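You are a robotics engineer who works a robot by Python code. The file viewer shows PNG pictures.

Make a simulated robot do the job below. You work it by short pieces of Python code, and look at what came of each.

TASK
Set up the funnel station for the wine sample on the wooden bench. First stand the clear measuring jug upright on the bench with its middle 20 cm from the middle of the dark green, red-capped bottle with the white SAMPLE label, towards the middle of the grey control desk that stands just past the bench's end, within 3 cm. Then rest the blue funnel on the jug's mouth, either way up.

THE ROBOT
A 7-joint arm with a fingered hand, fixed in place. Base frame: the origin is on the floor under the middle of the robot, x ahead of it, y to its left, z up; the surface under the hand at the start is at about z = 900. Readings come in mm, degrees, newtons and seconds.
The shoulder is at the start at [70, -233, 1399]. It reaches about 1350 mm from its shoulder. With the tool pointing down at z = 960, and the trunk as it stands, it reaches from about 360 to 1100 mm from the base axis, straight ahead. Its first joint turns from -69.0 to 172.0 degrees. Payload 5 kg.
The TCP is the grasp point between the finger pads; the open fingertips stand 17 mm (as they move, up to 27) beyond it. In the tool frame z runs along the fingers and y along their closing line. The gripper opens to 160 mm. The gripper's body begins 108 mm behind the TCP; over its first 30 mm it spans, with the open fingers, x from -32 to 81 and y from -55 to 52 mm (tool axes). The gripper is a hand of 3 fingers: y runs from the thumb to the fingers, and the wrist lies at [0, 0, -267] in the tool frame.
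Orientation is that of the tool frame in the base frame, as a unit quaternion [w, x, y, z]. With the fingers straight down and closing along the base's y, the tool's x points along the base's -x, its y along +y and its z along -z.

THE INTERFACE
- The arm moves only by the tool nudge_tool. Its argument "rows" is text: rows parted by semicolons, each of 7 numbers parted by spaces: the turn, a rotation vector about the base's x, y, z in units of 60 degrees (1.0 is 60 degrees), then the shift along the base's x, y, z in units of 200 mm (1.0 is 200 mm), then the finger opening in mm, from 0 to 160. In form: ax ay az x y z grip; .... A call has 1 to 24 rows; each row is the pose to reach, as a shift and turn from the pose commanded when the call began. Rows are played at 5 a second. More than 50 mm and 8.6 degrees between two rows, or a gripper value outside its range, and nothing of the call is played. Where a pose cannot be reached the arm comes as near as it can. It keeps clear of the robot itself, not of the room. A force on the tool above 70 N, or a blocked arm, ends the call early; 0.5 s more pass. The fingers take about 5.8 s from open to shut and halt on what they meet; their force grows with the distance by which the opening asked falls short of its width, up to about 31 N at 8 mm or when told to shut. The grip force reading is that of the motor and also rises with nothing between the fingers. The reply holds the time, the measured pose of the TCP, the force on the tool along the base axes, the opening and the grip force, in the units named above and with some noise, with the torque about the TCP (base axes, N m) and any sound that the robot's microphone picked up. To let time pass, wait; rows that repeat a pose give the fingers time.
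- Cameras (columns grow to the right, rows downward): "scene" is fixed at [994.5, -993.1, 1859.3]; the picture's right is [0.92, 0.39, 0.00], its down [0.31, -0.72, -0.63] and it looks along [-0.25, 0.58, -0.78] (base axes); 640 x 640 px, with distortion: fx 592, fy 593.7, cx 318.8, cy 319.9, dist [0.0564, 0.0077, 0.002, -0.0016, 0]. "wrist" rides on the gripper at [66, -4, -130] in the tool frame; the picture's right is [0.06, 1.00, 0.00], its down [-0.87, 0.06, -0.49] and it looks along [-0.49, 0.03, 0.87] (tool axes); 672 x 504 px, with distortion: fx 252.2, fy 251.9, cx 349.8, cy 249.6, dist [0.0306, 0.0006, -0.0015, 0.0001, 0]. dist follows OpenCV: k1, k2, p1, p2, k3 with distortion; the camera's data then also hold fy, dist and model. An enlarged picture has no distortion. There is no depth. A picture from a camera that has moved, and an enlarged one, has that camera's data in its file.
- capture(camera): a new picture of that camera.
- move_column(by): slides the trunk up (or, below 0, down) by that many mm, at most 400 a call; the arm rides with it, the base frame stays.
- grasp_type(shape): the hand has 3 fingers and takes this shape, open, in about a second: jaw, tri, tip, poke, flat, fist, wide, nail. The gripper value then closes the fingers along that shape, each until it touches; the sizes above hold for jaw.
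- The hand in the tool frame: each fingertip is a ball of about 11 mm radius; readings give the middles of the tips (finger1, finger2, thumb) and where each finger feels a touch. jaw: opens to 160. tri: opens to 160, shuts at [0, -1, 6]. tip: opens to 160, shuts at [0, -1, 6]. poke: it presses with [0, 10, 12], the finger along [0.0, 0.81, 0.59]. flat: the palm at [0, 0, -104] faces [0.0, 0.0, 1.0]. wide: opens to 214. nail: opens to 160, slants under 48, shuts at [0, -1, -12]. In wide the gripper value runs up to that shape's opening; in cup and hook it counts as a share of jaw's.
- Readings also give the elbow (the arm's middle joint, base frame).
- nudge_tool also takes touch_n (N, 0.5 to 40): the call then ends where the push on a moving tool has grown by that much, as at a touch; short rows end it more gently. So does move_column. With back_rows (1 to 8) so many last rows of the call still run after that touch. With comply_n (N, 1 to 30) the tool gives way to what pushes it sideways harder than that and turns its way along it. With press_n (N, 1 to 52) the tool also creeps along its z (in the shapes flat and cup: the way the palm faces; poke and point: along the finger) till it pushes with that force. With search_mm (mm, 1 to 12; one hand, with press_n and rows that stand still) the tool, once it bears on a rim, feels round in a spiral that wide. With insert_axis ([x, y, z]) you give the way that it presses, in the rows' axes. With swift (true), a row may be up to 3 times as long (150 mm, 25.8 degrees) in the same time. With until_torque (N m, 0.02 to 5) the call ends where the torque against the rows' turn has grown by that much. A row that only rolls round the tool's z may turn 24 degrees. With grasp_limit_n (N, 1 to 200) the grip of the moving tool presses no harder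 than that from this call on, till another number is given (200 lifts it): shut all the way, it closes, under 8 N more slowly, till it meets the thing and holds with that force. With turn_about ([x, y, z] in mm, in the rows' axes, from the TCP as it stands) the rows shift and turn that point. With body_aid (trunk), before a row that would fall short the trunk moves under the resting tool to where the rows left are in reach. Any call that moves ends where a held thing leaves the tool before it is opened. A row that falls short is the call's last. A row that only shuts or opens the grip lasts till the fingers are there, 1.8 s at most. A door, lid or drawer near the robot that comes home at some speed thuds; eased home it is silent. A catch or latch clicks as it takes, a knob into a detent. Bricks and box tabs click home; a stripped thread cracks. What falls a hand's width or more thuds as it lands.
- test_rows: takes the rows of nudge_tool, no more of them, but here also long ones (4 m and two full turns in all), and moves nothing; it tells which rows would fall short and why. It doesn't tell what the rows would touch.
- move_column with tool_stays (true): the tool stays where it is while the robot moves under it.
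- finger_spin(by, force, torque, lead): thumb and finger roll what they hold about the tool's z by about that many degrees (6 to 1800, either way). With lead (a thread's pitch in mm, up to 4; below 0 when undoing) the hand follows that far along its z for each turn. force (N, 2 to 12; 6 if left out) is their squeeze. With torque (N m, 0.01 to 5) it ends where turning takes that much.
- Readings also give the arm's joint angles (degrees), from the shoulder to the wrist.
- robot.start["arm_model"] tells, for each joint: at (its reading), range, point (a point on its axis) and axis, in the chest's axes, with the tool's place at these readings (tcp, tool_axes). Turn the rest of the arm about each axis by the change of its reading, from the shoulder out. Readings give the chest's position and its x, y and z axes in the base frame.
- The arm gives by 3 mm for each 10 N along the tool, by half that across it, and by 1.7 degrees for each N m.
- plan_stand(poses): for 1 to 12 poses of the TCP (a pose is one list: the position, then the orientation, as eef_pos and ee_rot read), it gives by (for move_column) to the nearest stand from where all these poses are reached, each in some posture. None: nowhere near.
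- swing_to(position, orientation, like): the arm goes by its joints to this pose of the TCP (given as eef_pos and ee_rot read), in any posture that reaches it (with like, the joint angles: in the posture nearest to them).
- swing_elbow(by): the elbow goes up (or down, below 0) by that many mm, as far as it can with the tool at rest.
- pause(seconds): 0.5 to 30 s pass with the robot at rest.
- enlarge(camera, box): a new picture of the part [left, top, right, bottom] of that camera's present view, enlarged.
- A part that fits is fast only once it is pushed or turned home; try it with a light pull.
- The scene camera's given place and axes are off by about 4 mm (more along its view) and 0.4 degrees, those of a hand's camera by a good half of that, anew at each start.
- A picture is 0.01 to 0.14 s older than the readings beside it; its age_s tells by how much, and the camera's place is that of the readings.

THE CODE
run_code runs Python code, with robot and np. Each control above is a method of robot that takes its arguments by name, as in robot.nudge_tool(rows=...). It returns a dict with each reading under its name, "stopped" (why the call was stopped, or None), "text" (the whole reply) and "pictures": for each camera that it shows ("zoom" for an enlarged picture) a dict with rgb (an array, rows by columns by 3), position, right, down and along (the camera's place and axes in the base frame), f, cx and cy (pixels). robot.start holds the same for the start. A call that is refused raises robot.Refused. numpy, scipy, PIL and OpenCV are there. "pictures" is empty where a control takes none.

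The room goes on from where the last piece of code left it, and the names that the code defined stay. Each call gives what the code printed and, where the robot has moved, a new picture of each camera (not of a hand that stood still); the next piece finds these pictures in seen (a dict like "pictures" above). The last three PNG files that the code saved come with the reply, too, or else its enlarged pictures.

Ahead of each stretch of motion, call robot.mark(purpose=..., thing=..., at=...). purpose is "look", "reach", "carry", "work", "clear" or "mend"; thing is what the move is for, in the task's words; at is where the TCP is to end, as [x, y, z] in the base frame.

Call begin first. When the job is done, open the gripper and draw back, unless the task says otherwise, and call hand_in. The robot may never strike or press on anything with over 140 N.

Request:
begin()

```text
The code runs in /workdir/runs/start0.
time_s: 0.0
eef_pos: [693.5, -19.4, 1288.9]
ee_rot: [0.0, 0.001, 1.0, 0.0]
contact_force: [-0.1, 0.0, 0.2]
torque: [-0.02, 0.0, -0.01]
opening: 159.9
finger_force: 0.1
shape: jaw
fingertips: [[15.1, 90.5, 7.3], [-15.0, 90.4, 7.5], [0.8, -92.3, 4.9]]
joint angles: [122.2, 22.8, -102.6, 106.2, -82.1, 28.2, 82.1]
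elbow: [524.6, -416.7, 1674.5]
trunk travel left (down, up): [-789.0, 151.0]
chest position: [6.8, -3.8, 1399.2]
chest axes: [[1.0, -0.0004, -0.0046], [0.0004, 1.0, 0.0027], [0.0046, -0.0027, 1.0]]
at 0 s; pictures: scene, wrist
```

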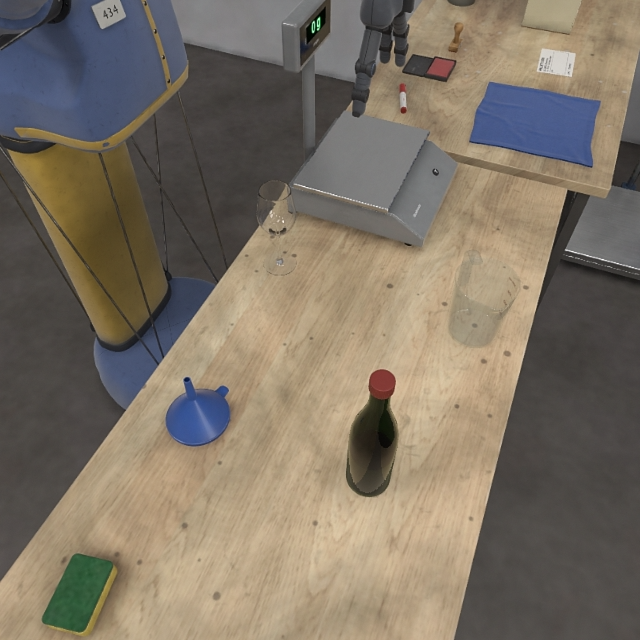

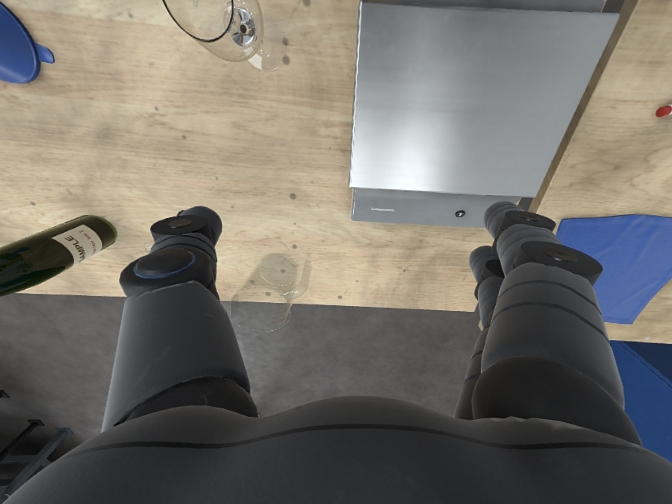

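```python
from PIL import Image
import cv2
print(robot.start.keys())
for k,v in robot.start['pictures'].items():
    print(k,{a:b for a,b in v.items() if a!='rgb'})
print(robot.start['arm_model'])
S=robot.start['pictures']['scene']; W0=robot.start['pictures']['wrist']
Image.fromarray(S['rgb']).resize((1280,1280),Image.LANCZOS).save('s.png')
Image.fromarray(W0['rgb']).resize((1344,1008),Image.LANCZOS).save('w.png')
```

```text
dict_keys(['stopped', 'text', 'time_s', 'eef_pos', 'ee_rot', 'contact_force', 'torque', 'opening', 'finger_force', 'shape', 'fingertips', 'joint angles', 'elbow', 'trunk travel left (down, up)', 'chest position', 'chest axes', 'pictures', 'arm_model'])
scene {'position': array([ 994.5, -993.1, 1859.3]), 'right': array([0.9191, 0.394 , 0.    ]), 'down': array([ 0.3068, -0.7159, -0.6272]), 'along': array([-0.2471,  0.5765, -0.7788]), 'f': 592.0, 'cx': 318.8, 'cy': 319.9, 'fy': 593.7, 'dist': array([ 0.0564,  0.0077,  0.002 , -0.0016,  0.    ]), 'model': 'radial', 'age_s': 0.089}
wrist {'position': array([ 628.5,  -24.3, 1418.6]), 'right': array([-0.0614,  0.9981, -0.    ]), 'down': array([0.8702, 0.0536, 0.4898]), 'along': array([ 0.4889,  0.03  , -0.8718]), 'f': 252.2, 'cx': 349.8, 'cy': 249.6, 'fy': 251.9, 'dist': array([ 0.0306,  0.0006, -0.0015,  0.0001,  0.    ]), 'model': 'radial', 'age_s': 0.025}
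{'at': [122.23, 22.77, -102.63, 106.19, -82.14, 28.25, 82.1], 'range': [[-66.0, 170.0], [-23.0, 147.0], [-147.0, 147.0], [2.0, 144.0], [-84.0, 84.0], [-115.0, 115.0], [-172.0, 172.0]], 'point': [[63.6, -141.5, 1.2], [63.6, -229.5, 1.5], [194.6, -294.4, 85.1], [516.8, -412.1, 280.8], [635.2, -4.5, 246.8], [680.0, -11.0, 164.2], [680.5, -11.2, 109.2]], 'axis': [[0.0, -1.0, 0.0027], [0.5372, -0.0023, -0.8434], [0.7777, -0.3856, 0.4964], [-0.4528, 0.204, 0.8679], [0.8684, -0.1195, 0.4812], [0.1381, 0.9904, -0.0032], [0.0085, -0.0044, -1.0]], 'slides': [False, False, False, False, False, False, False], 'tcp': [682.3, -12.2, -102.5], 'tool_axes': [[-1.0, 0.0006, -0.0085], [0.0006, 1.0, -0.0044], [0.0085, -0.0044, -1.0]]}
at 0 s; pictures: s.png, w.png
```

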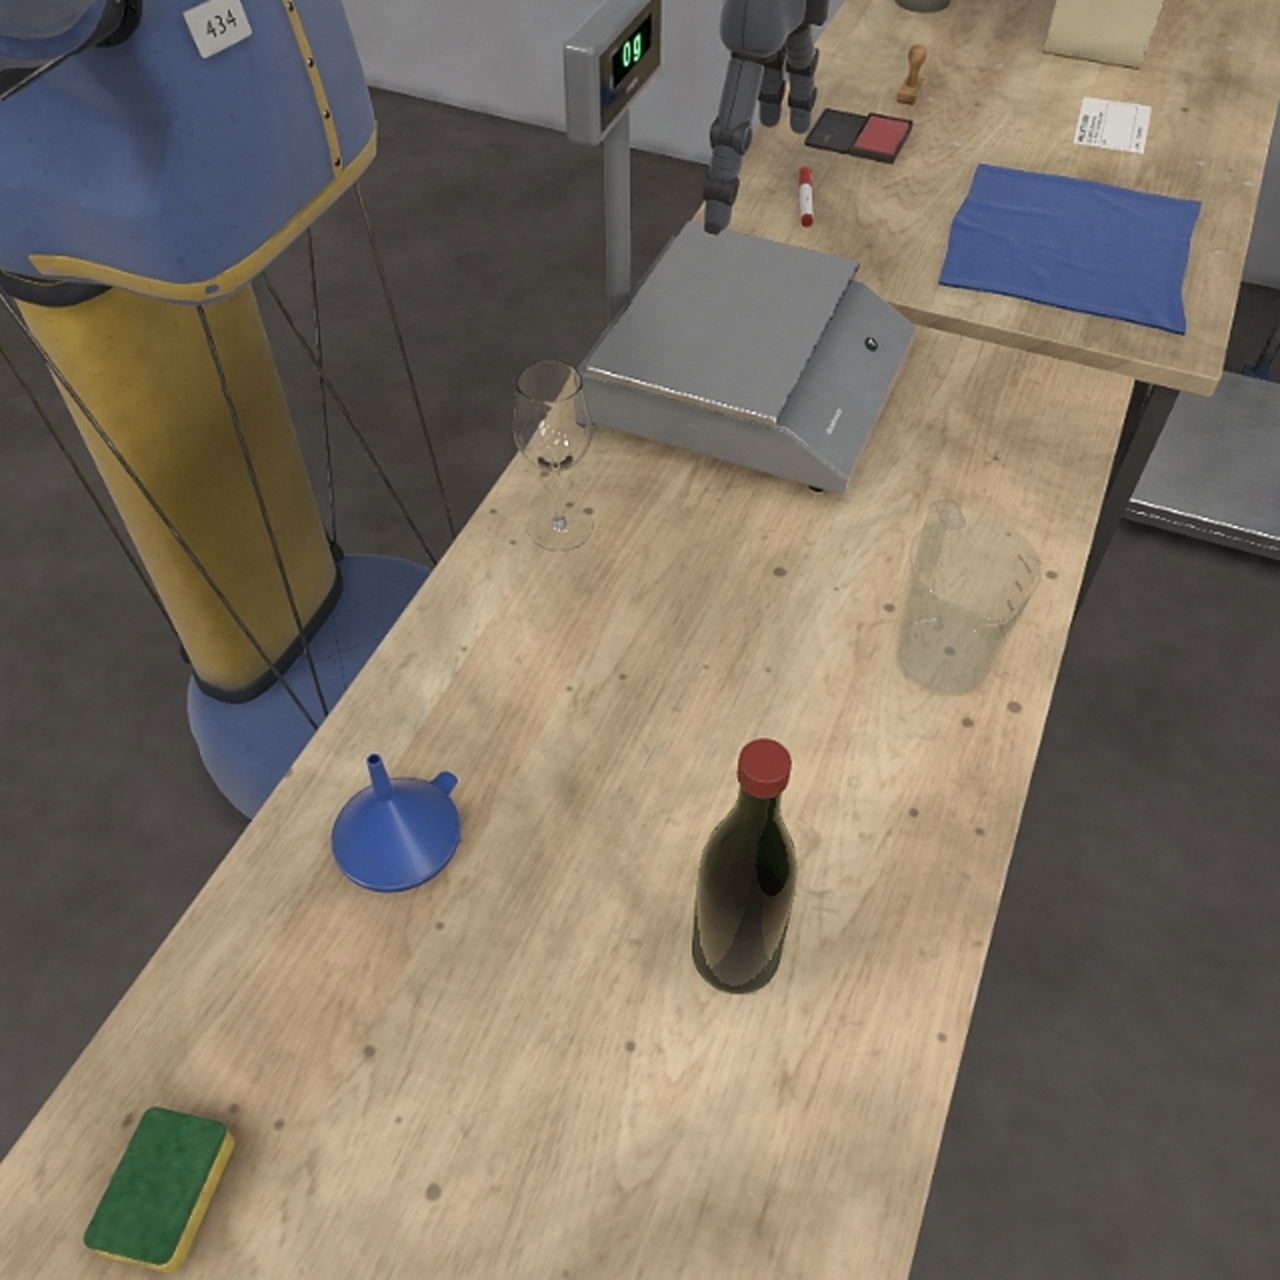

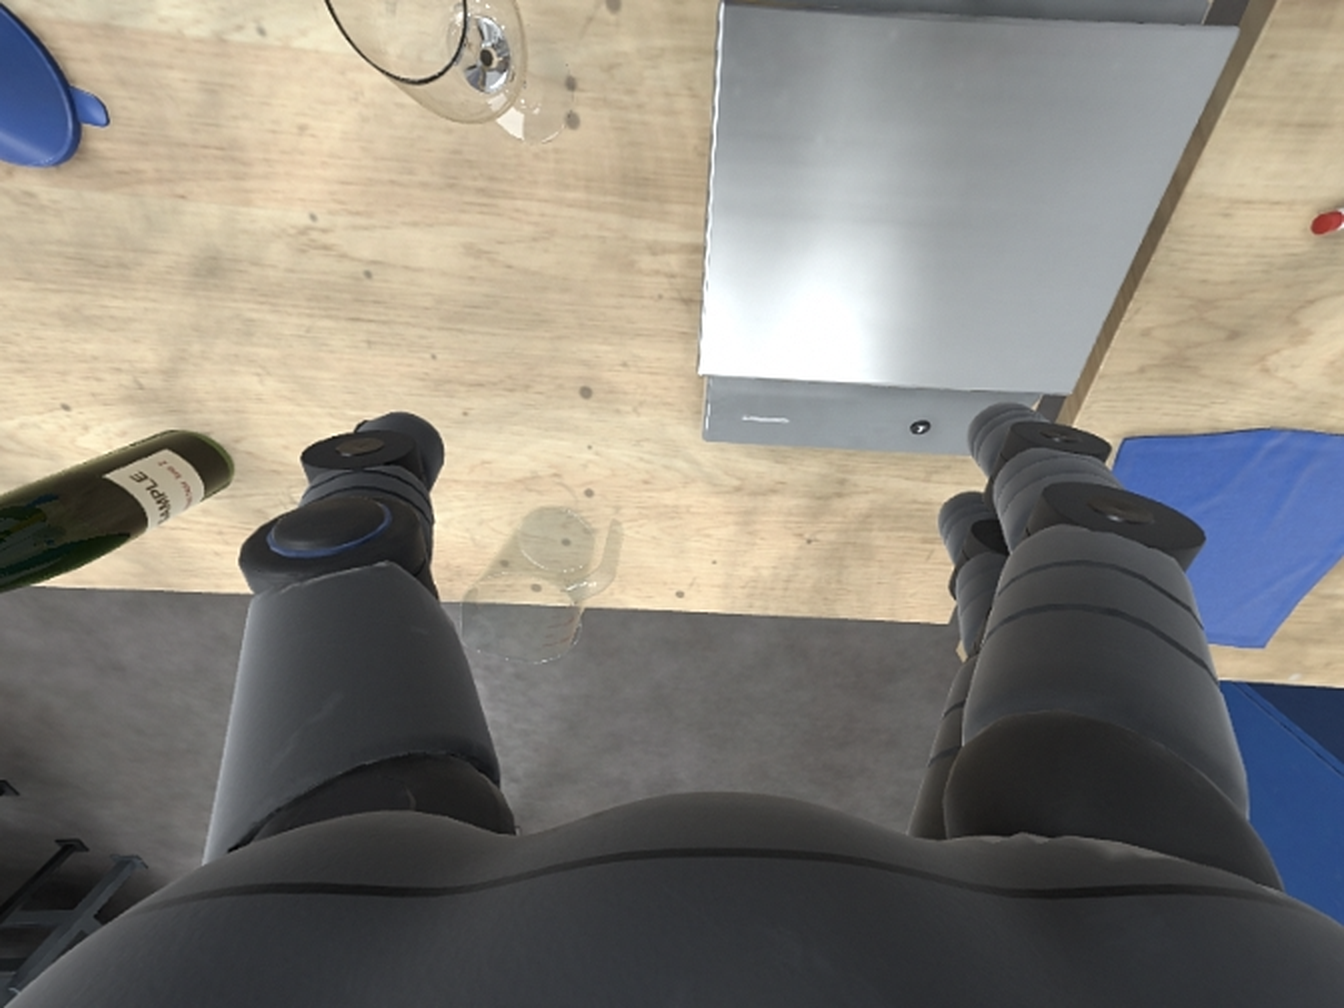

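```python
from scipy.spatial.transform import Rotation as Rot, Slerp
def K(c): return np.array([[c['f'],0,c['cx']],[0,c.get('fy',c['f']),c['cy']],[0,0,1.]])
def D(c): return np.array(c.get('dist',np.zeros(5)),float) if c.get('dist') is not None else np.zeros(5)
def RC(c): return np.array([c['right'],c['down'],c['along']],float)
def ray(c,u,v):
    p=cv2.undistortPoints(np.array([[[u,v]]],float),K(c),D(c))[0,0]
    d=RC(c).T@np.array([p[0],p[1],1.]); return d/np.linalg.norm(d)
def onz(c,u,v,z=900):
    d=ray(c,u,v); o=np.array(c['position'],float); return o+d*(z-o[2])/d[2]
def proj(c,P):
    P=np.atleast_2d(np.array(P,float)); q=(P-c['position'])@RC(c).T
    return cv2.projectPoints(q,np.zeros(3),np.zeros(3),K(c),D(c))[0][:,0]
def tri(obs):
    A=np.zeros((3,3));b=np.zeros(3)
    for c,u,v in obs:
        d=ray(c,u,v);M=np.eye(3)-np.outer(d,d);A+=M;b+=M@c['position']
    p=np.linalg.solve(A,b)
    return p,[np.linalg.norm(np.cross(ray(c,u,v),p-c['position'])) for c,u,v in obs]
np.set_printoptions(precision=2,suppress=True)
def zoom(cam,box,name):
    z=robot.enlarge(camera=cam,box=box)['pictures']['zoom']
    Image.fromarray(z['rgb']).save(name); print(name,z['rgb'].shape,{a:b for a,b in z.items() if a!='rgb'}); return z
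Zj=zoom('scene',[425,240,540,355],'zj.png')
Zf=zoom('scene',[145,355,252,462],'zf.png')
Zb=zoom('scene',[300,360,445,505],'zb.png')
for n,(u,v) in dict(bottle=(368,474),jug=(473,325),funnel=(198,417),glass=(280,262),sponge=(80,595),e1=(0,580),e2=(456,639),e3=(566,190),e4=(260,227),bl=(0,639)).items(): print(n,onz(S,u,v))
```

```text
zj.png (640, 640, 3) {'position': array([ 994.5, -993.1, 1859.3]), 'right': array([0.92, 0.39, 0.  ]), 'down': array([ 0.31, -0.72, -0.63]), 'along': array([-0.25,  0.58, -0.78]), 'f': 3309.7, 'cx': -591.1, 'cy': 444.8, 'age_s': 0.089}
zf.png (640, 640, 3) {'position': array([ 994.5, -993.1, 1859.3]), 'right': array([0.92, 0.39, 0.  ]), 'down': array([ 0.31, -0.72, -0.63]), 'along': array([-0.25,  0.58, -0.78]), 'f': 3566.8, 'cx': 1040.0, 'cy': -209.0, 'age_s': 0.089}
zb.png (640, 640, 3) {'position': array([ 994.5, -993.1, 1859.3]), 'right': array([0.92, 0.39, 0.  ]), 'down': array([ 0.31, -0.72, -0.63]), 'along': array([-0.25,  0.58, -0.78]), 'f': 2618.4, 'cx': 83.0, 'cy': -173.2, 'age_s': 0.089}
bottle [ 900.9  -560.38  900.  ]
jug [ 987.48 -169.93  900.  ]
funnel [ 576.58 -579.04  900.  ]
glass [ 543.77 -163.67  900.  ]
sponge [ 570.02 -904.4   900.  ]
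e1 [ 446.77 -931.46  900.  ]
e2 [1101.28 -742.47  900.  ]
e3 [1093.7  342.4  900. ]
e4 [450.38 -78.1  900.  ]
bl [ 503.18 -991.8   900.  ]
at 0 s; pictures: zj.png, zf.png, zb.png
```

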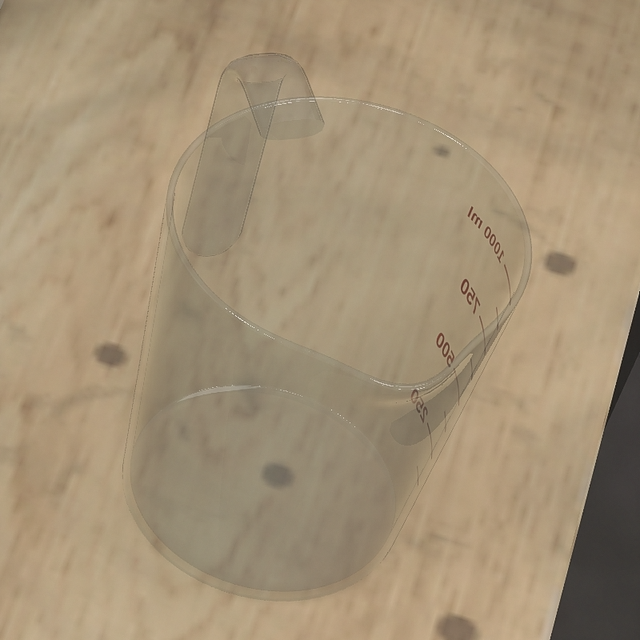

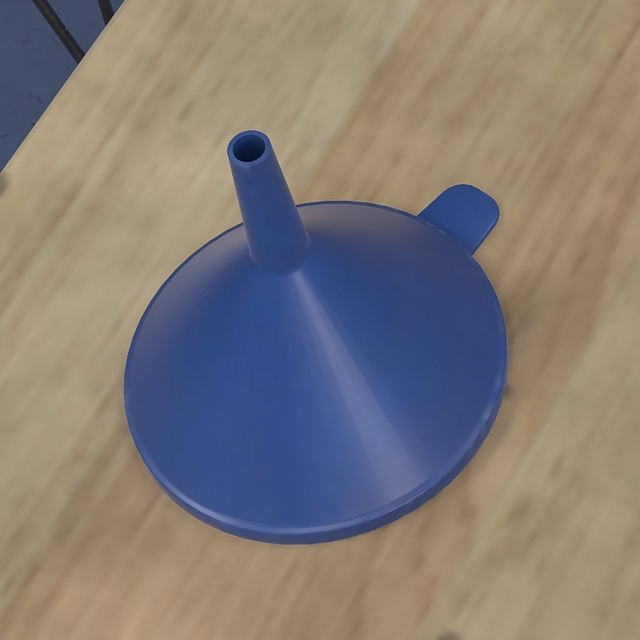

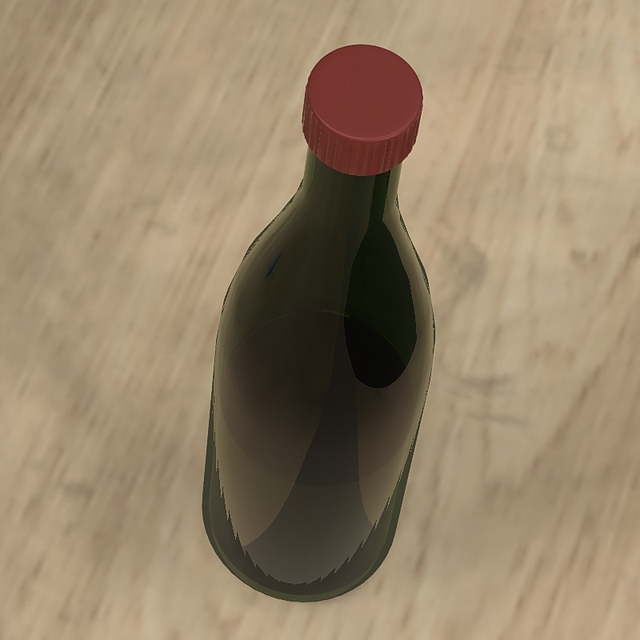

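```python
Wj=zoom('wrist',[215,235,325,345],'wj.png')
Wl=zoom('wrist',[0,290,214,504],'wl.png')
Wr=zoom('wrist',[458,290,672,504],'wr.png')
```

```text
wj.png (506, 672, 3) {'position': array([ 628.5,  -24.3, 1418.6]), 'right': array([-0.06,  1.  , -0.  ]), 'down': array([0.87, 0.05, 0.49]), 'along': array([ 0.49,  0.03, -0.87]), 'f': 1161.4, 'cx': 700.5, 'cy': 67.1, 'age_s': 0.025}
wl.png (506, 672, 3) {'position': array([ 628.5,  -24.3, 1418.6]), 'right': array([-0.06,  1.  , -0.  ]), 'down': array([0.87, 0.05, 0.49]), 'along': array([ 0.49,  0.03, -0.87]), 'f': 614.5, 'cx': 811.7, 'cy': -95.0, 'age_s': 0.025}
wr.png (506, 672, 3) {'position': array([ 628.5,  -24.3, 1418.6]), 'right': array([-0.06,  1.  , -0.  ]), 'down': array([0.87, 0.05, 0.49]), 'along': array([ 0.49,  0.03, -0.87]), 'f': 613.3, 'cx': -138.3, 'cy': -95.4, 'age_s': 0.025}
at 0 s; pictures: wj.png, wl.png, wr.png
```

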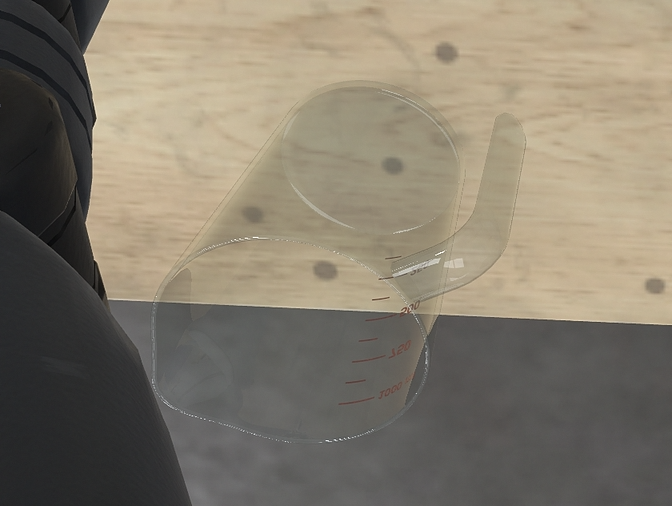

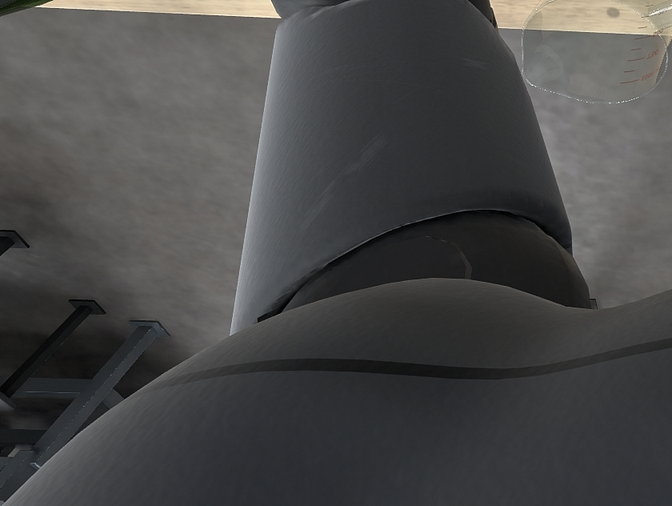

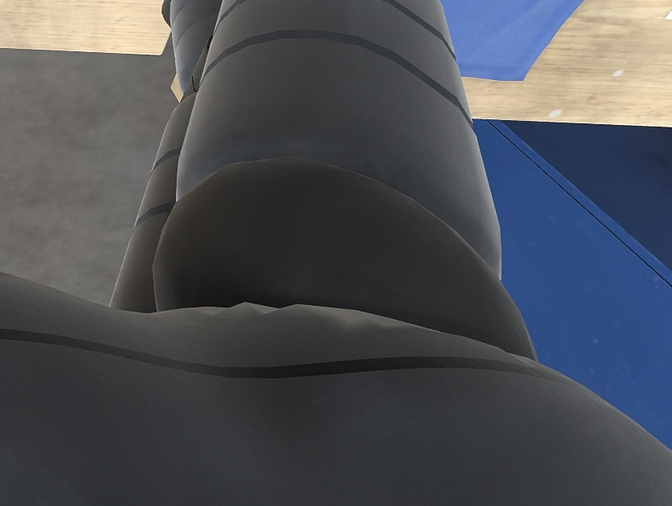

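```python
a=zoom('scene',[480,130,640,290],'a.png')
b=zoom('scene',[170,0,420,250],'b.png')
Wb=zoom('wrist',[0,190,130,320],'wb.png')
```

```text
a.png (640, 640, 3) {'position': array([ 994.5, -993.1, 1859.3]), 'right': array([0.92, 0.39, 0.  ]), 'down': array([ 0.31, -0.72, -0.63]), 'along': array([-0.25,  0.58, -0.78]), 'f': 2391.5, 'cx': -642.0, 'cy': 759.7, 'age_s': 0.089}
b.png (640, 640, 3) {'position': array([ 994.5, -993.1, 1859.3]), 'right': array([0.92, 0.39, 0.  ]), 'down': array([ 0.31, -0.72, -0.63]), 'along': array([-0.25,  0.58, -0.78]), 'f': 1521.0, 'cx': 380.2, 'cy': 813.4, 'age_s': 0.089}
wb.png (506, 672, 3) {'position': array([ 628.5,  -24.3, 1418.6]), 'right': array([-0.06,  1.  , -0.  ]), 'down': array([0.87, 0.05, 0.49]), 'along': array([ 0.49,  0.03, -0.87]), 'f': 1004.0, 'cx': 1326.3, 'cy': 230.5, 'age_s': 0.025}
at 0 s; pictures: a.png, b.png, wb.png
```

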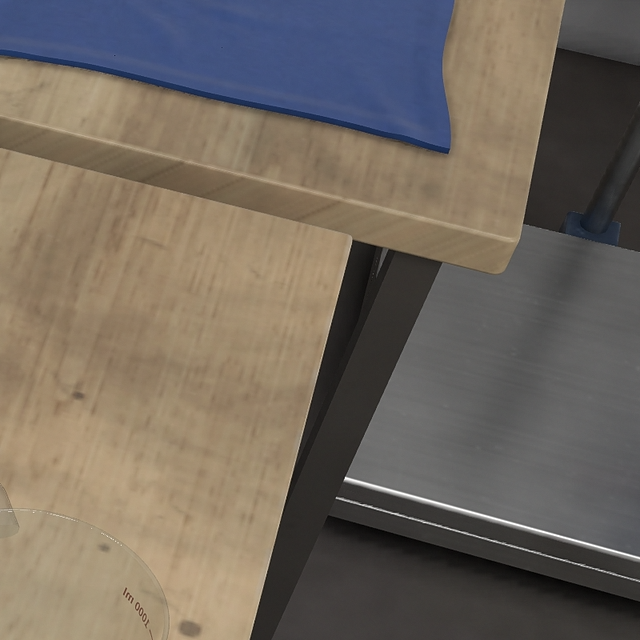

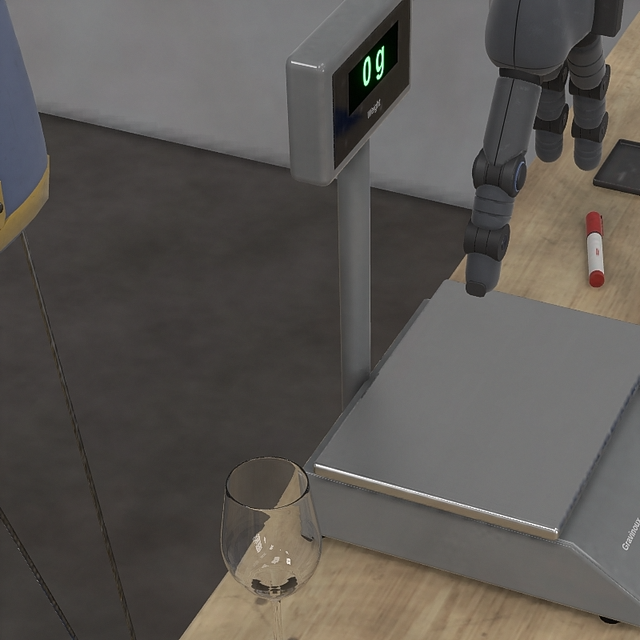

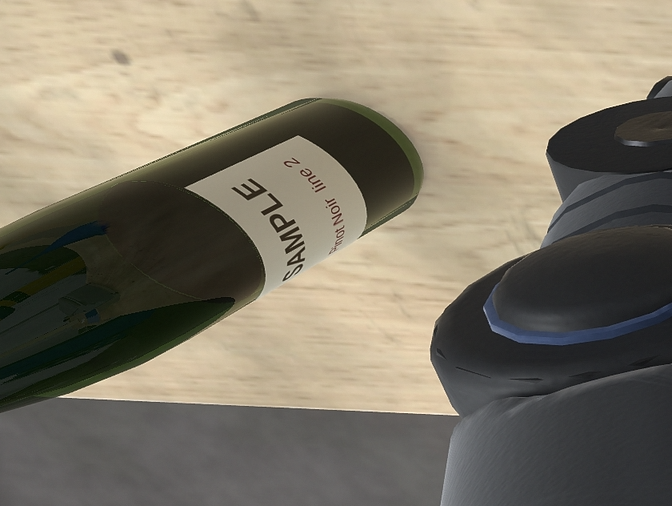

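```python
for a_,b_ in [((278,474),(392,165)),((110,354),(446,52)),((560,263),(654,286)),((456,628),(325,270))]:
    print(onz(Zj,*a_),onz(Wj,*b_),tri([(Zj,*a_),(Wj,*b_)]))
from scipy.optimize import least_squares
def fitc(P):
    P=np.array(P)[:,:2];r=least_squares(lambda x:np.linalg.norm(P-x[:2],axis=1)-x[2],[*P.mean(0),40]);return r.x,np.abs(r.fun).max()
jb=[(124,478),(135,525),(170,567),(225,594),(280,601),(335,590),(375,565)]
print('jug base',fitc([onz(Zj,*p) for p in jb]))
jr=[(168,205),(176,165),(210,127),(260,104),(320,98),(380,108),(440,131),(490,166),(520,210),(531,255),(185,260),(215,297),(255,327)]
jrw=[(160,287),(185,260),(220,243),(262,237),(310,244),(355,260),(395,288),(420,322),(428,360),(415,398),(380,428),(330,441)]
for z in range(1020,1090,10):
    print(z,fitc([onz(Zj,*p,z) for p in jr]),fitc([onz(Wj,*p,z) for p in jrw]))
fr=[(124,385),(135,335),(170,277),(240,225),(330,201),(400,210),(475,258),(500,305),(507,355)]
fb=[(135,445),(170,498),(225,532),(290,544),(360,533),(430,497),(480,445),(500,405)]
print('funnel bottom',fitc([onz(Zf,*p,900) for p in fb]))
for z in (900,905,910,915): print(z,fitc([onz(Zf,*p,z) for p in fr]))
bb=[(203,515),(212,550),(240,583),(275,599),(305,602),(345,594),(380,568),(397,535)]
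print('bottle',fitc([onz(Zb,*p,902) for p in bb]))
for z in (1180,1200,1220): print(z,onz(Zb,364,92,z))
for z in (1000,1010,1020,1030,1040): print(z,onz(Zf,249,148,z))
```

```text
[ 990.78 -169.18  900.  ] [ 989.77 -168.3   900.  ] (array([ 990.63, -168.5 ,  899.04]), [np.float64(0.1776056107544809), np.float64(0.17760561075428713)])
[ 917.89 -137.08  900.  ] [ 918.48 -136.16  900.  ] (array([ 918.22, -136.41,  899.65]), [np.float64(0.45559202535341753), np.float64(0.4555920253534083)])
[1066.29  -22.84  900.  ] [1064.53  -24.21  900.  ] (array([1065.65,  -23.74,  899.92]), [np.float64(0.9281760798373252), np.float64(0.9281760798373802)])
[1066.03 -213.03  900.  ] [1064.35 -211.19  900.  ] (array([1066.02, -211.76,  898.25]), [np.float64(0.17906346489978825), np.float64(0.17906346489994363)])
jug base (array([ 986.04, -181.82,   48.81]), np.float64(0.658669785706472))
1020 (array([ 986.64, -155.09,   61.06]), np.float64(1.0543401161334884)) (array([1008.68, -187.79,   61.78]), np.float64(0.8341658008343771))
1030 (array([ 986.73, -165.08,   60.33]), np.float64(1.0417779797403455)) (array([ 999.14, -183.68,   60.23]), np.float64(0.8132384101008867))
1040 (array([ 986.82, -175.06,   59.6 ]), np.float64(1.0292158444793813)) (array([ 989.6 , -179.58,   58.68]), np.float64(0.7923110195124892))
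1050 (array([ 986.92, -185.05,   58.88]), np.float64(1.016653708083389)) (array([ 980.06, -175.48,   57.13]), np.float64(0.7713836288228535))
1060 (array([ 987.01, -195.03,   58.15]), np.float64(1.0040915721281394)) (array([ 970.53, -171.38,   55.58]), np.float64(0.7504562381622364))
1070 (array([ 987.1 , -205.01,   57.42]), np.float64(0.9915294359018816)) (array([ 960.99, -167.28,   54.03]), np.float64(0.7295288476796742))
1080 (array([ 987.2 , -215.  ,   56.69]), np.float64(0.9789672992612282)) (array([ 951.45, -163.18,   52.48]), np.float64(0.7086014569844892))
funnel bottom (array([ 577.12, -578.93,   57.73]), np.float64(0.19550988756834897))
900 (array([ 575.21, -576.49,   58.02]), np.float64(0.19589844764801256))
905 (array([ 577.39, -578.66,   57.72]), np.float64(0.1948773987029213))
910 (array([ 579.58, -580.84,   57.42]), np.float64(0.19385634989498612))
915 (array([ 581.76, -583.01,   57.12]), np.float64(0.1928353009462569))
bottle (array([ 901.79, -563.38,   38.24]), np.float64(0.6035362937265987))
1180 [ 899.83 -552.55 1180.  ]
1200 [ 902.62 -565.52 1200.  ]
1220 [ 905.4  -578.49 1220.  ]
1000 [ 565.43 -566.84 1000.  ]
1010 [ 570.42 -571.8  1010.  ]
1020 [ 575.42 -576.76 1020.  ]
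1030 [ 580.41 -581.72 1030.  ]
1040 [ 585.4  -586.68 1040.  ]
at 0 s; pictures: none, as the robot has not moved
```

```python
print('handle',tri([(Zj,215,250),(Wj,510,118)]),'spout',tri([(Zj,420,388),(Wj,160,398)]))
R0=Rot.from_matrix(np.diag([-1.,1,-1]))
def q2R(q): return Rot.from_quat([q[1],q[2],q[3],q[0]])
def R2q(R): q=R.as_quat(); return [q[3],q[0],q[1],q[2]]
Rs=q2R(robot.start['ee_rot']); ps=np.array(robot.start['eef_pos'])
camR=Rs.inv().apply(RC(W0)); camp=Rs.inv().apply(W0['position']-ps)
def wcam(p,R):
    c=dict(W0); c['position']=p+R.apply(camp); c['right'],c['down'],c['along']=R.apply(camR); return c
mask=np.zeros((504,672),np.uint8)
cv2.fillPoly(mask,[np.array([(0,504),(100,430),(122,270),(150,222),(200,205),(222,220),(220,295),(255,410),(360,395),(455,415),(478,320),(468,250),(485,205),(520,200),(605,265),(640,440),(672,465),(672,504)])],1)
G=np.array([(x,y,z) for x in np.linspace(300,1250,7) for y in (-1250,-1600,-2000) for z in (750,950,1200)])
def vis(p,R):
    c=wcam(np.array(p,float),R);uv=proj(c,G);fr=(G-c['position'])@c['along']>0
    ok=fr&(uv[:,0]>=0)&(uv[:,0]<672)&(uv[:,1]>=0)&(uv[:,1]<504)
    return np.mean([o and not mask[int(v),int(u)] for o,(u,v) in zip(ok,uv)])
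def ori(yaw,tilt=0): return Rot.from_euler('x',-tilt,degrees=True)*Rot.from_euler('z',yaw,degrees=True)*R0
for yaw in range(0,-101,-10):
    print(yaw,[round(vis([900,-130,1250],ori(yaw,t)),2) for t in (15,20,25,30,35,40,50)])
```

```text
handle (array([940.72, -98.92, 928.6 ]), [np.float64(2.6137186966902313), np.float64(2.613718696690221)]) spout (array([1023.77, -239.65, 1041.97]), [np.float64(1.296254339181932), np.float64(1.296254339181874)])
0 [np.float64(0.08), np.float64(0.16), np.float64(0.27), np.float64(0.44), np.float64(0.57), np.float64(0.67), np.float64(0.73)]
-10 [np.float64(0.16), np.float64(0.25), np.float64(0.43), np.float64(0.54), np.float64(0.67), np.float64(0.75), np.float64(0.81)]
-20 [np.float64(0.27), np.float64(0.37), np.float64(0.49), np.float64(0.62), np.float64(0.7), np.float64(0.78), np.float64(0.89)]
-30 [np.float64(0.35), np.float64(0.43), np.float64(0.52), np.float64(0.63), np.float64(0.67), np.float64(0.76), np.float64(0.92)]
-40 [np.float64(0.37), np.float64(0.46), np.float64(0.48), np.float64(0.57), np.float64(0.67), np.float64(0.79), np.float64(0.94)]
-50 [np.float64(0.37), np.float64(0.46), np.float64(0.46), np.float64(0.56), np.float64(0.63), np.float64(0.78), np.float64(0.95)]
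-60 [np.float64(0.38), np.float64(0.43), np.float64(0.48), np.float64(0.57), np.float64(0.67), np.float64(0.76), np.float64(0.92)]
-70 [np.float64(0.32), np.float64(0.4), np.float64(0.52), np.float64(0.63), np.float64(0.73), np.float64(0.78), np.float64(0.92)]
-80 [np.float64(0.33), np.float64(0.52), np.float64(0.63), np.float64(0.79), np.float64(0.87), np.float64(0.9), np.float64(0.97)]
-90 [np.float64(0.41), np.float64(0.6), np.float64(0.79), np.float64(0.94), np.float64(0.95), np.float64(0.98), np.float64(0.98)]
-100 [np.float64(0.46), np.float64(0.67), np.float64(0.86), np.float64(0.98), np.float64(1.0), np.float64(1.0), np.float64(1.0)]
at 0 s; pictures: none, as the robot has not moved
```

```python
from scipy.interpolate import CubicSpline, PchipInterpolator
cmd={'p':ps.copy(),'R':Rs,'g':160.}
def plan(wps,step=40.,rstep=7.,nmin=2,ease=True):
    """wps: list of (p,R,g); smooth path through them from the commanded pose"""
    P=np.array([cmd['p']]+[w[0] for w in wps],float);Rr=[cmd['R']]+[w[1] for w in wps];Gs=[cmd['g']]+[w[2] for w in wps]
    d=[max(np.linalg.norm(P[i+1]-P[i])/step,np.degrees((Rr[i+1]*Rr[i].inv()).magnitude())/rstep,1e-3) for i in range(len(wps))]
    s=np.r_[0,np.cumsum(d)]
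    fp=PchipInterpolator(s,P); fr=Slerp(s,Rot.concatenate(Rr))
    n=max(nmin,int(np.ceil(s[-1]))+(2 if ease else 0))
    while True:
        w=np.ones(n)
        if ease and n>=4: w[0]=w[-1]=.35; w[1]=w[-2]=.75
        t=np.minimum(np.cumsum(w)/w.sum()*s[-1],s[-1])
        out=[(fp(x),fr(x),float(np.interp(x,s,Gs))) for x in t]
        Q=np.array([cmd['p']]+[o[0] for o in out])
        if np.linalg.norm(np.diff(Q,axis=0),axis=1).max()<=min(49,step*1.25): return out
        n+=1
def rows(ps_):
    return '; '.join(' '.join('%.5f'%x for x in [*(np.degrees((R*cmd['R'].inv()).as_rotvec())/60),*((p-cmd['p'])/200)])+' %.1f'%g for p,R,g in ps_)
last=robot.start
def play(ps_,**kw):
    global last
    for i in range(0,len(ps_),24):
        ch=ps_[i:i+24]; last=robot.nudge_tool(rows=rows(ch),**kw)
        if last['stopped']:
            cmd.update(p=np.array(last['eef_pos']),R=q2R(last['ee_rot']),g=ch[-1][2]); break
        cmd.update(p=np.array(ch[-1][0],float),R=ch[-1][1],g=ch[-1][2])
    print(last['text']); return last
def test(wps): print(robot.test_rows(rows=rows([(np.array(p,float),R,g) for p,R,g in wps]))['text'])
A=([950,-185,1220],ori(-90,30),160)
test([A,([987,-180,1100],ori(-90),160),([987,-180,1020],ori(-90),160),([950,-220,1150],ori(-90),160),([710,-560,1190],ori(-90),160),([880,-762,1060],ori(-90),160),([880,-762,1020],ori(-90),160),([880,-762,1120],ori(-90),160),([577,-579,1100],ori(-90),160),([577,-579,1000],ori(-90),160)])
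print(len(plan([A])))
```

```text
every row is in reach
fingertips at the last pose, as now bent (base frame): [[666.0, -562.0, 994.0], [666.0, -592.0, 994.0], [484.0, -578.0, 996.0]]
16
at 0 s; pictures: scene, wrist
```

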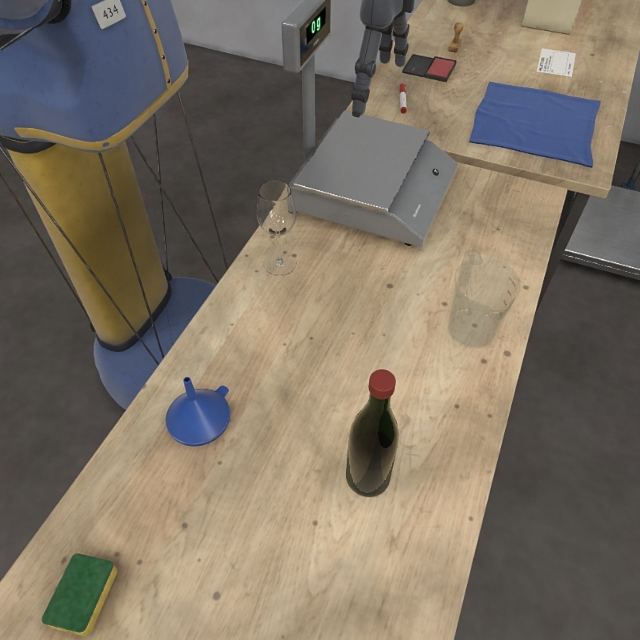

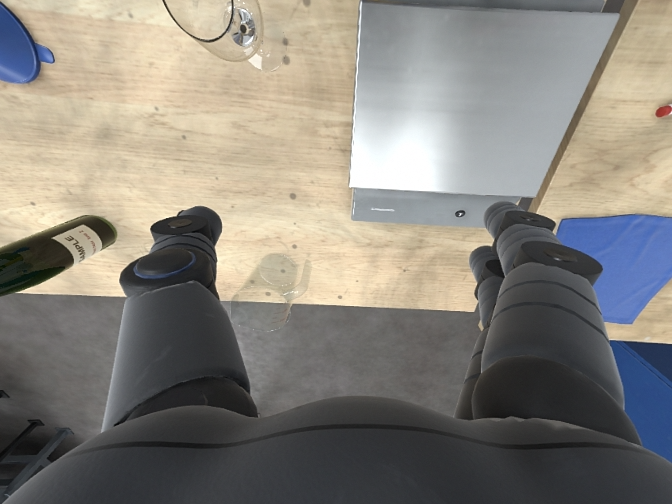

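```python
A=([950,-185,1210],ori(-90,30),160)
robot.mark(purpose='reach',thing='clear measuring jug',at=A[0])
play(plan([A],rstep=7.5))
W1=robot.capture(camera='wrist')['pictures']['wrist']
Image.fromarray(W1['rgb']).resize((1344,1008),Image.LANCZOS).rotate(180).save('w.png')
```

```text
time_s: 4.2
eef_pos: [950.7, -184.4, 1211.9]
ee_rot: [0.182, 0.683, 0.683, -0.183]
contact_force: [0.3, 0.1, -0.6]
torque: [0.0, 0.02, 0.03]
opening: 160.0
finger_force: 0.1
shape: jaw
fingertips: [[15.4, 90.5, 6.2], [-15.5, 90.2, 5.7], [0.8, -92.3, 4.9]]
joint angles: [120.4, -2.0, -146.0, 64.7, -81.4, 34.0, 137.5]
elbow: [569.9, -192.3, 1658.5]
joints allow a turn about the tool's z of: [30.0, -310.0]
trunk travel left (down, up): [-789.0, 151.0]
chest position: [8.0, -1.6, 1399.3]
chest axes: [[1.0, 0.0001, -0.0056], [-0.0001, 1.0, 0.0018], [0.0056, -0.0018, 1.0]]
at 4 s; pictures: scene, wrist, w.png
```

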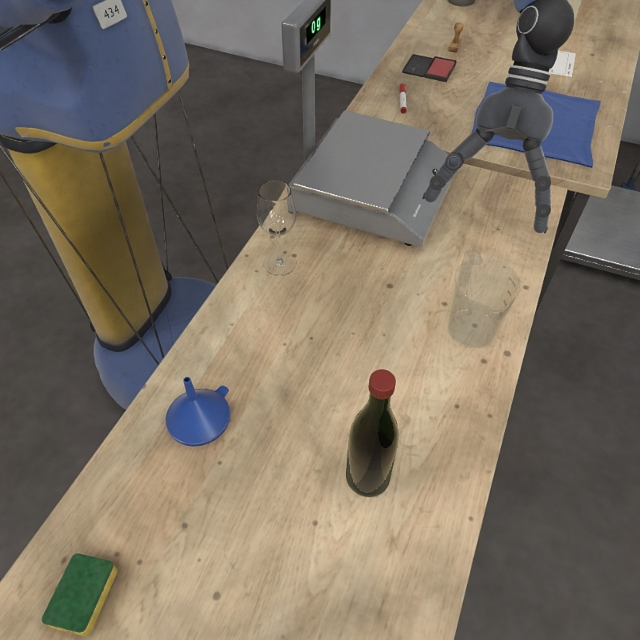

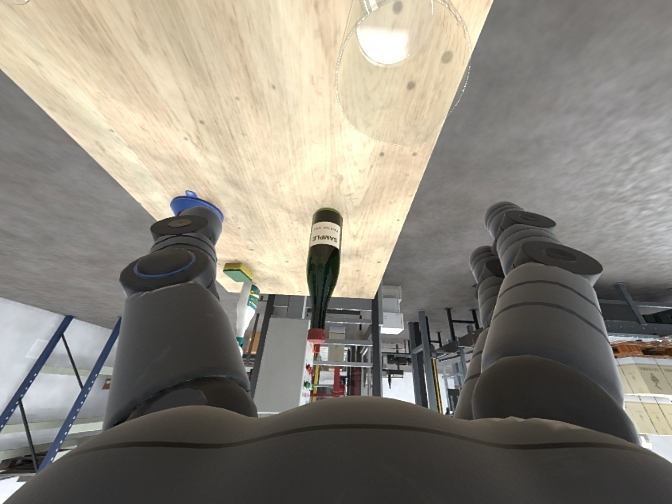

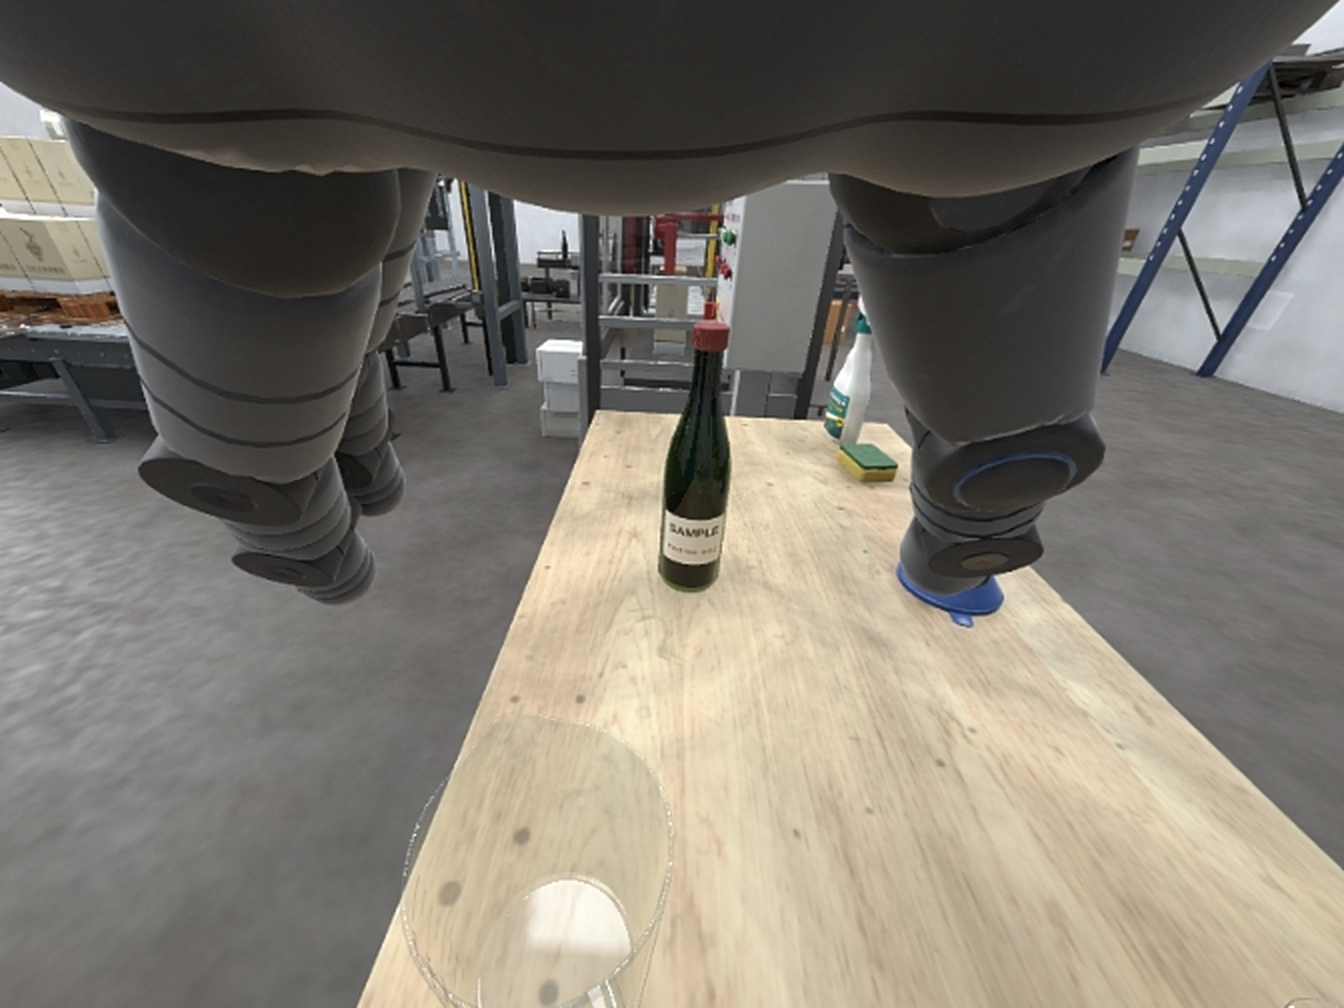

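```python
Wd=zoom('wrist',[215,275,405,420],'wd.png')
Image.fromarray(Wd['rgb']).resize((1344,1012),Image.LANCZOS).rotate(180).save('wd.png')
Wj2=zoom('wrist',[310,0,500,155],'wj.png')
Image.fromarray(Wj2['rgb']).resize((1344,1012),Image.LANCZOS).save('wj.png')
Wf2=zoom('wrist',[150,170,250,245],'wf.png')
```

```text
wd.png (506, 672, 3) {'position': array([ 944. ,  -61.8, 1290. ]), 'right': array([ 1.  ,  0.06, -0.03]), 'down': array([ 0.06, -0.51,  0.86]), 'along': array([ 0.03, -0.86, -0.51]), 'f': 889.5, 'cx': 474.4, 'cy': -89.4, 'age_s': 0.029}
wj.png (506, 672, 3) {'position': array([ 944. ,  -61.8, 1290. ]), 'right': array([ 1.  ,  0.06, -0.03]), 'down': array([ 0.06, -0.51,  0.86]), 'along': array([ 0.03, -0.86, -0.51]), 'f': 857.8, 'cx': 151.9, 'cy': 822.0, 'age_s': 0.029}
wf.png (506, 672, 3) {'position': array([ 944. ,  -61.8, 1290. ]), 'right': array([ 1.  ,  0.06, -0.03]), 'down': array([ 0.06, -0.51,  0.86]), 'along': array([ 0.03, -0.86, -0.51]), 'f': 1708.2, 'cx': 1335.3, 'cy': 534.5, 'age_s': 0.029}
at 4 s; pictures: wd.png, wj.png, wf.png
```

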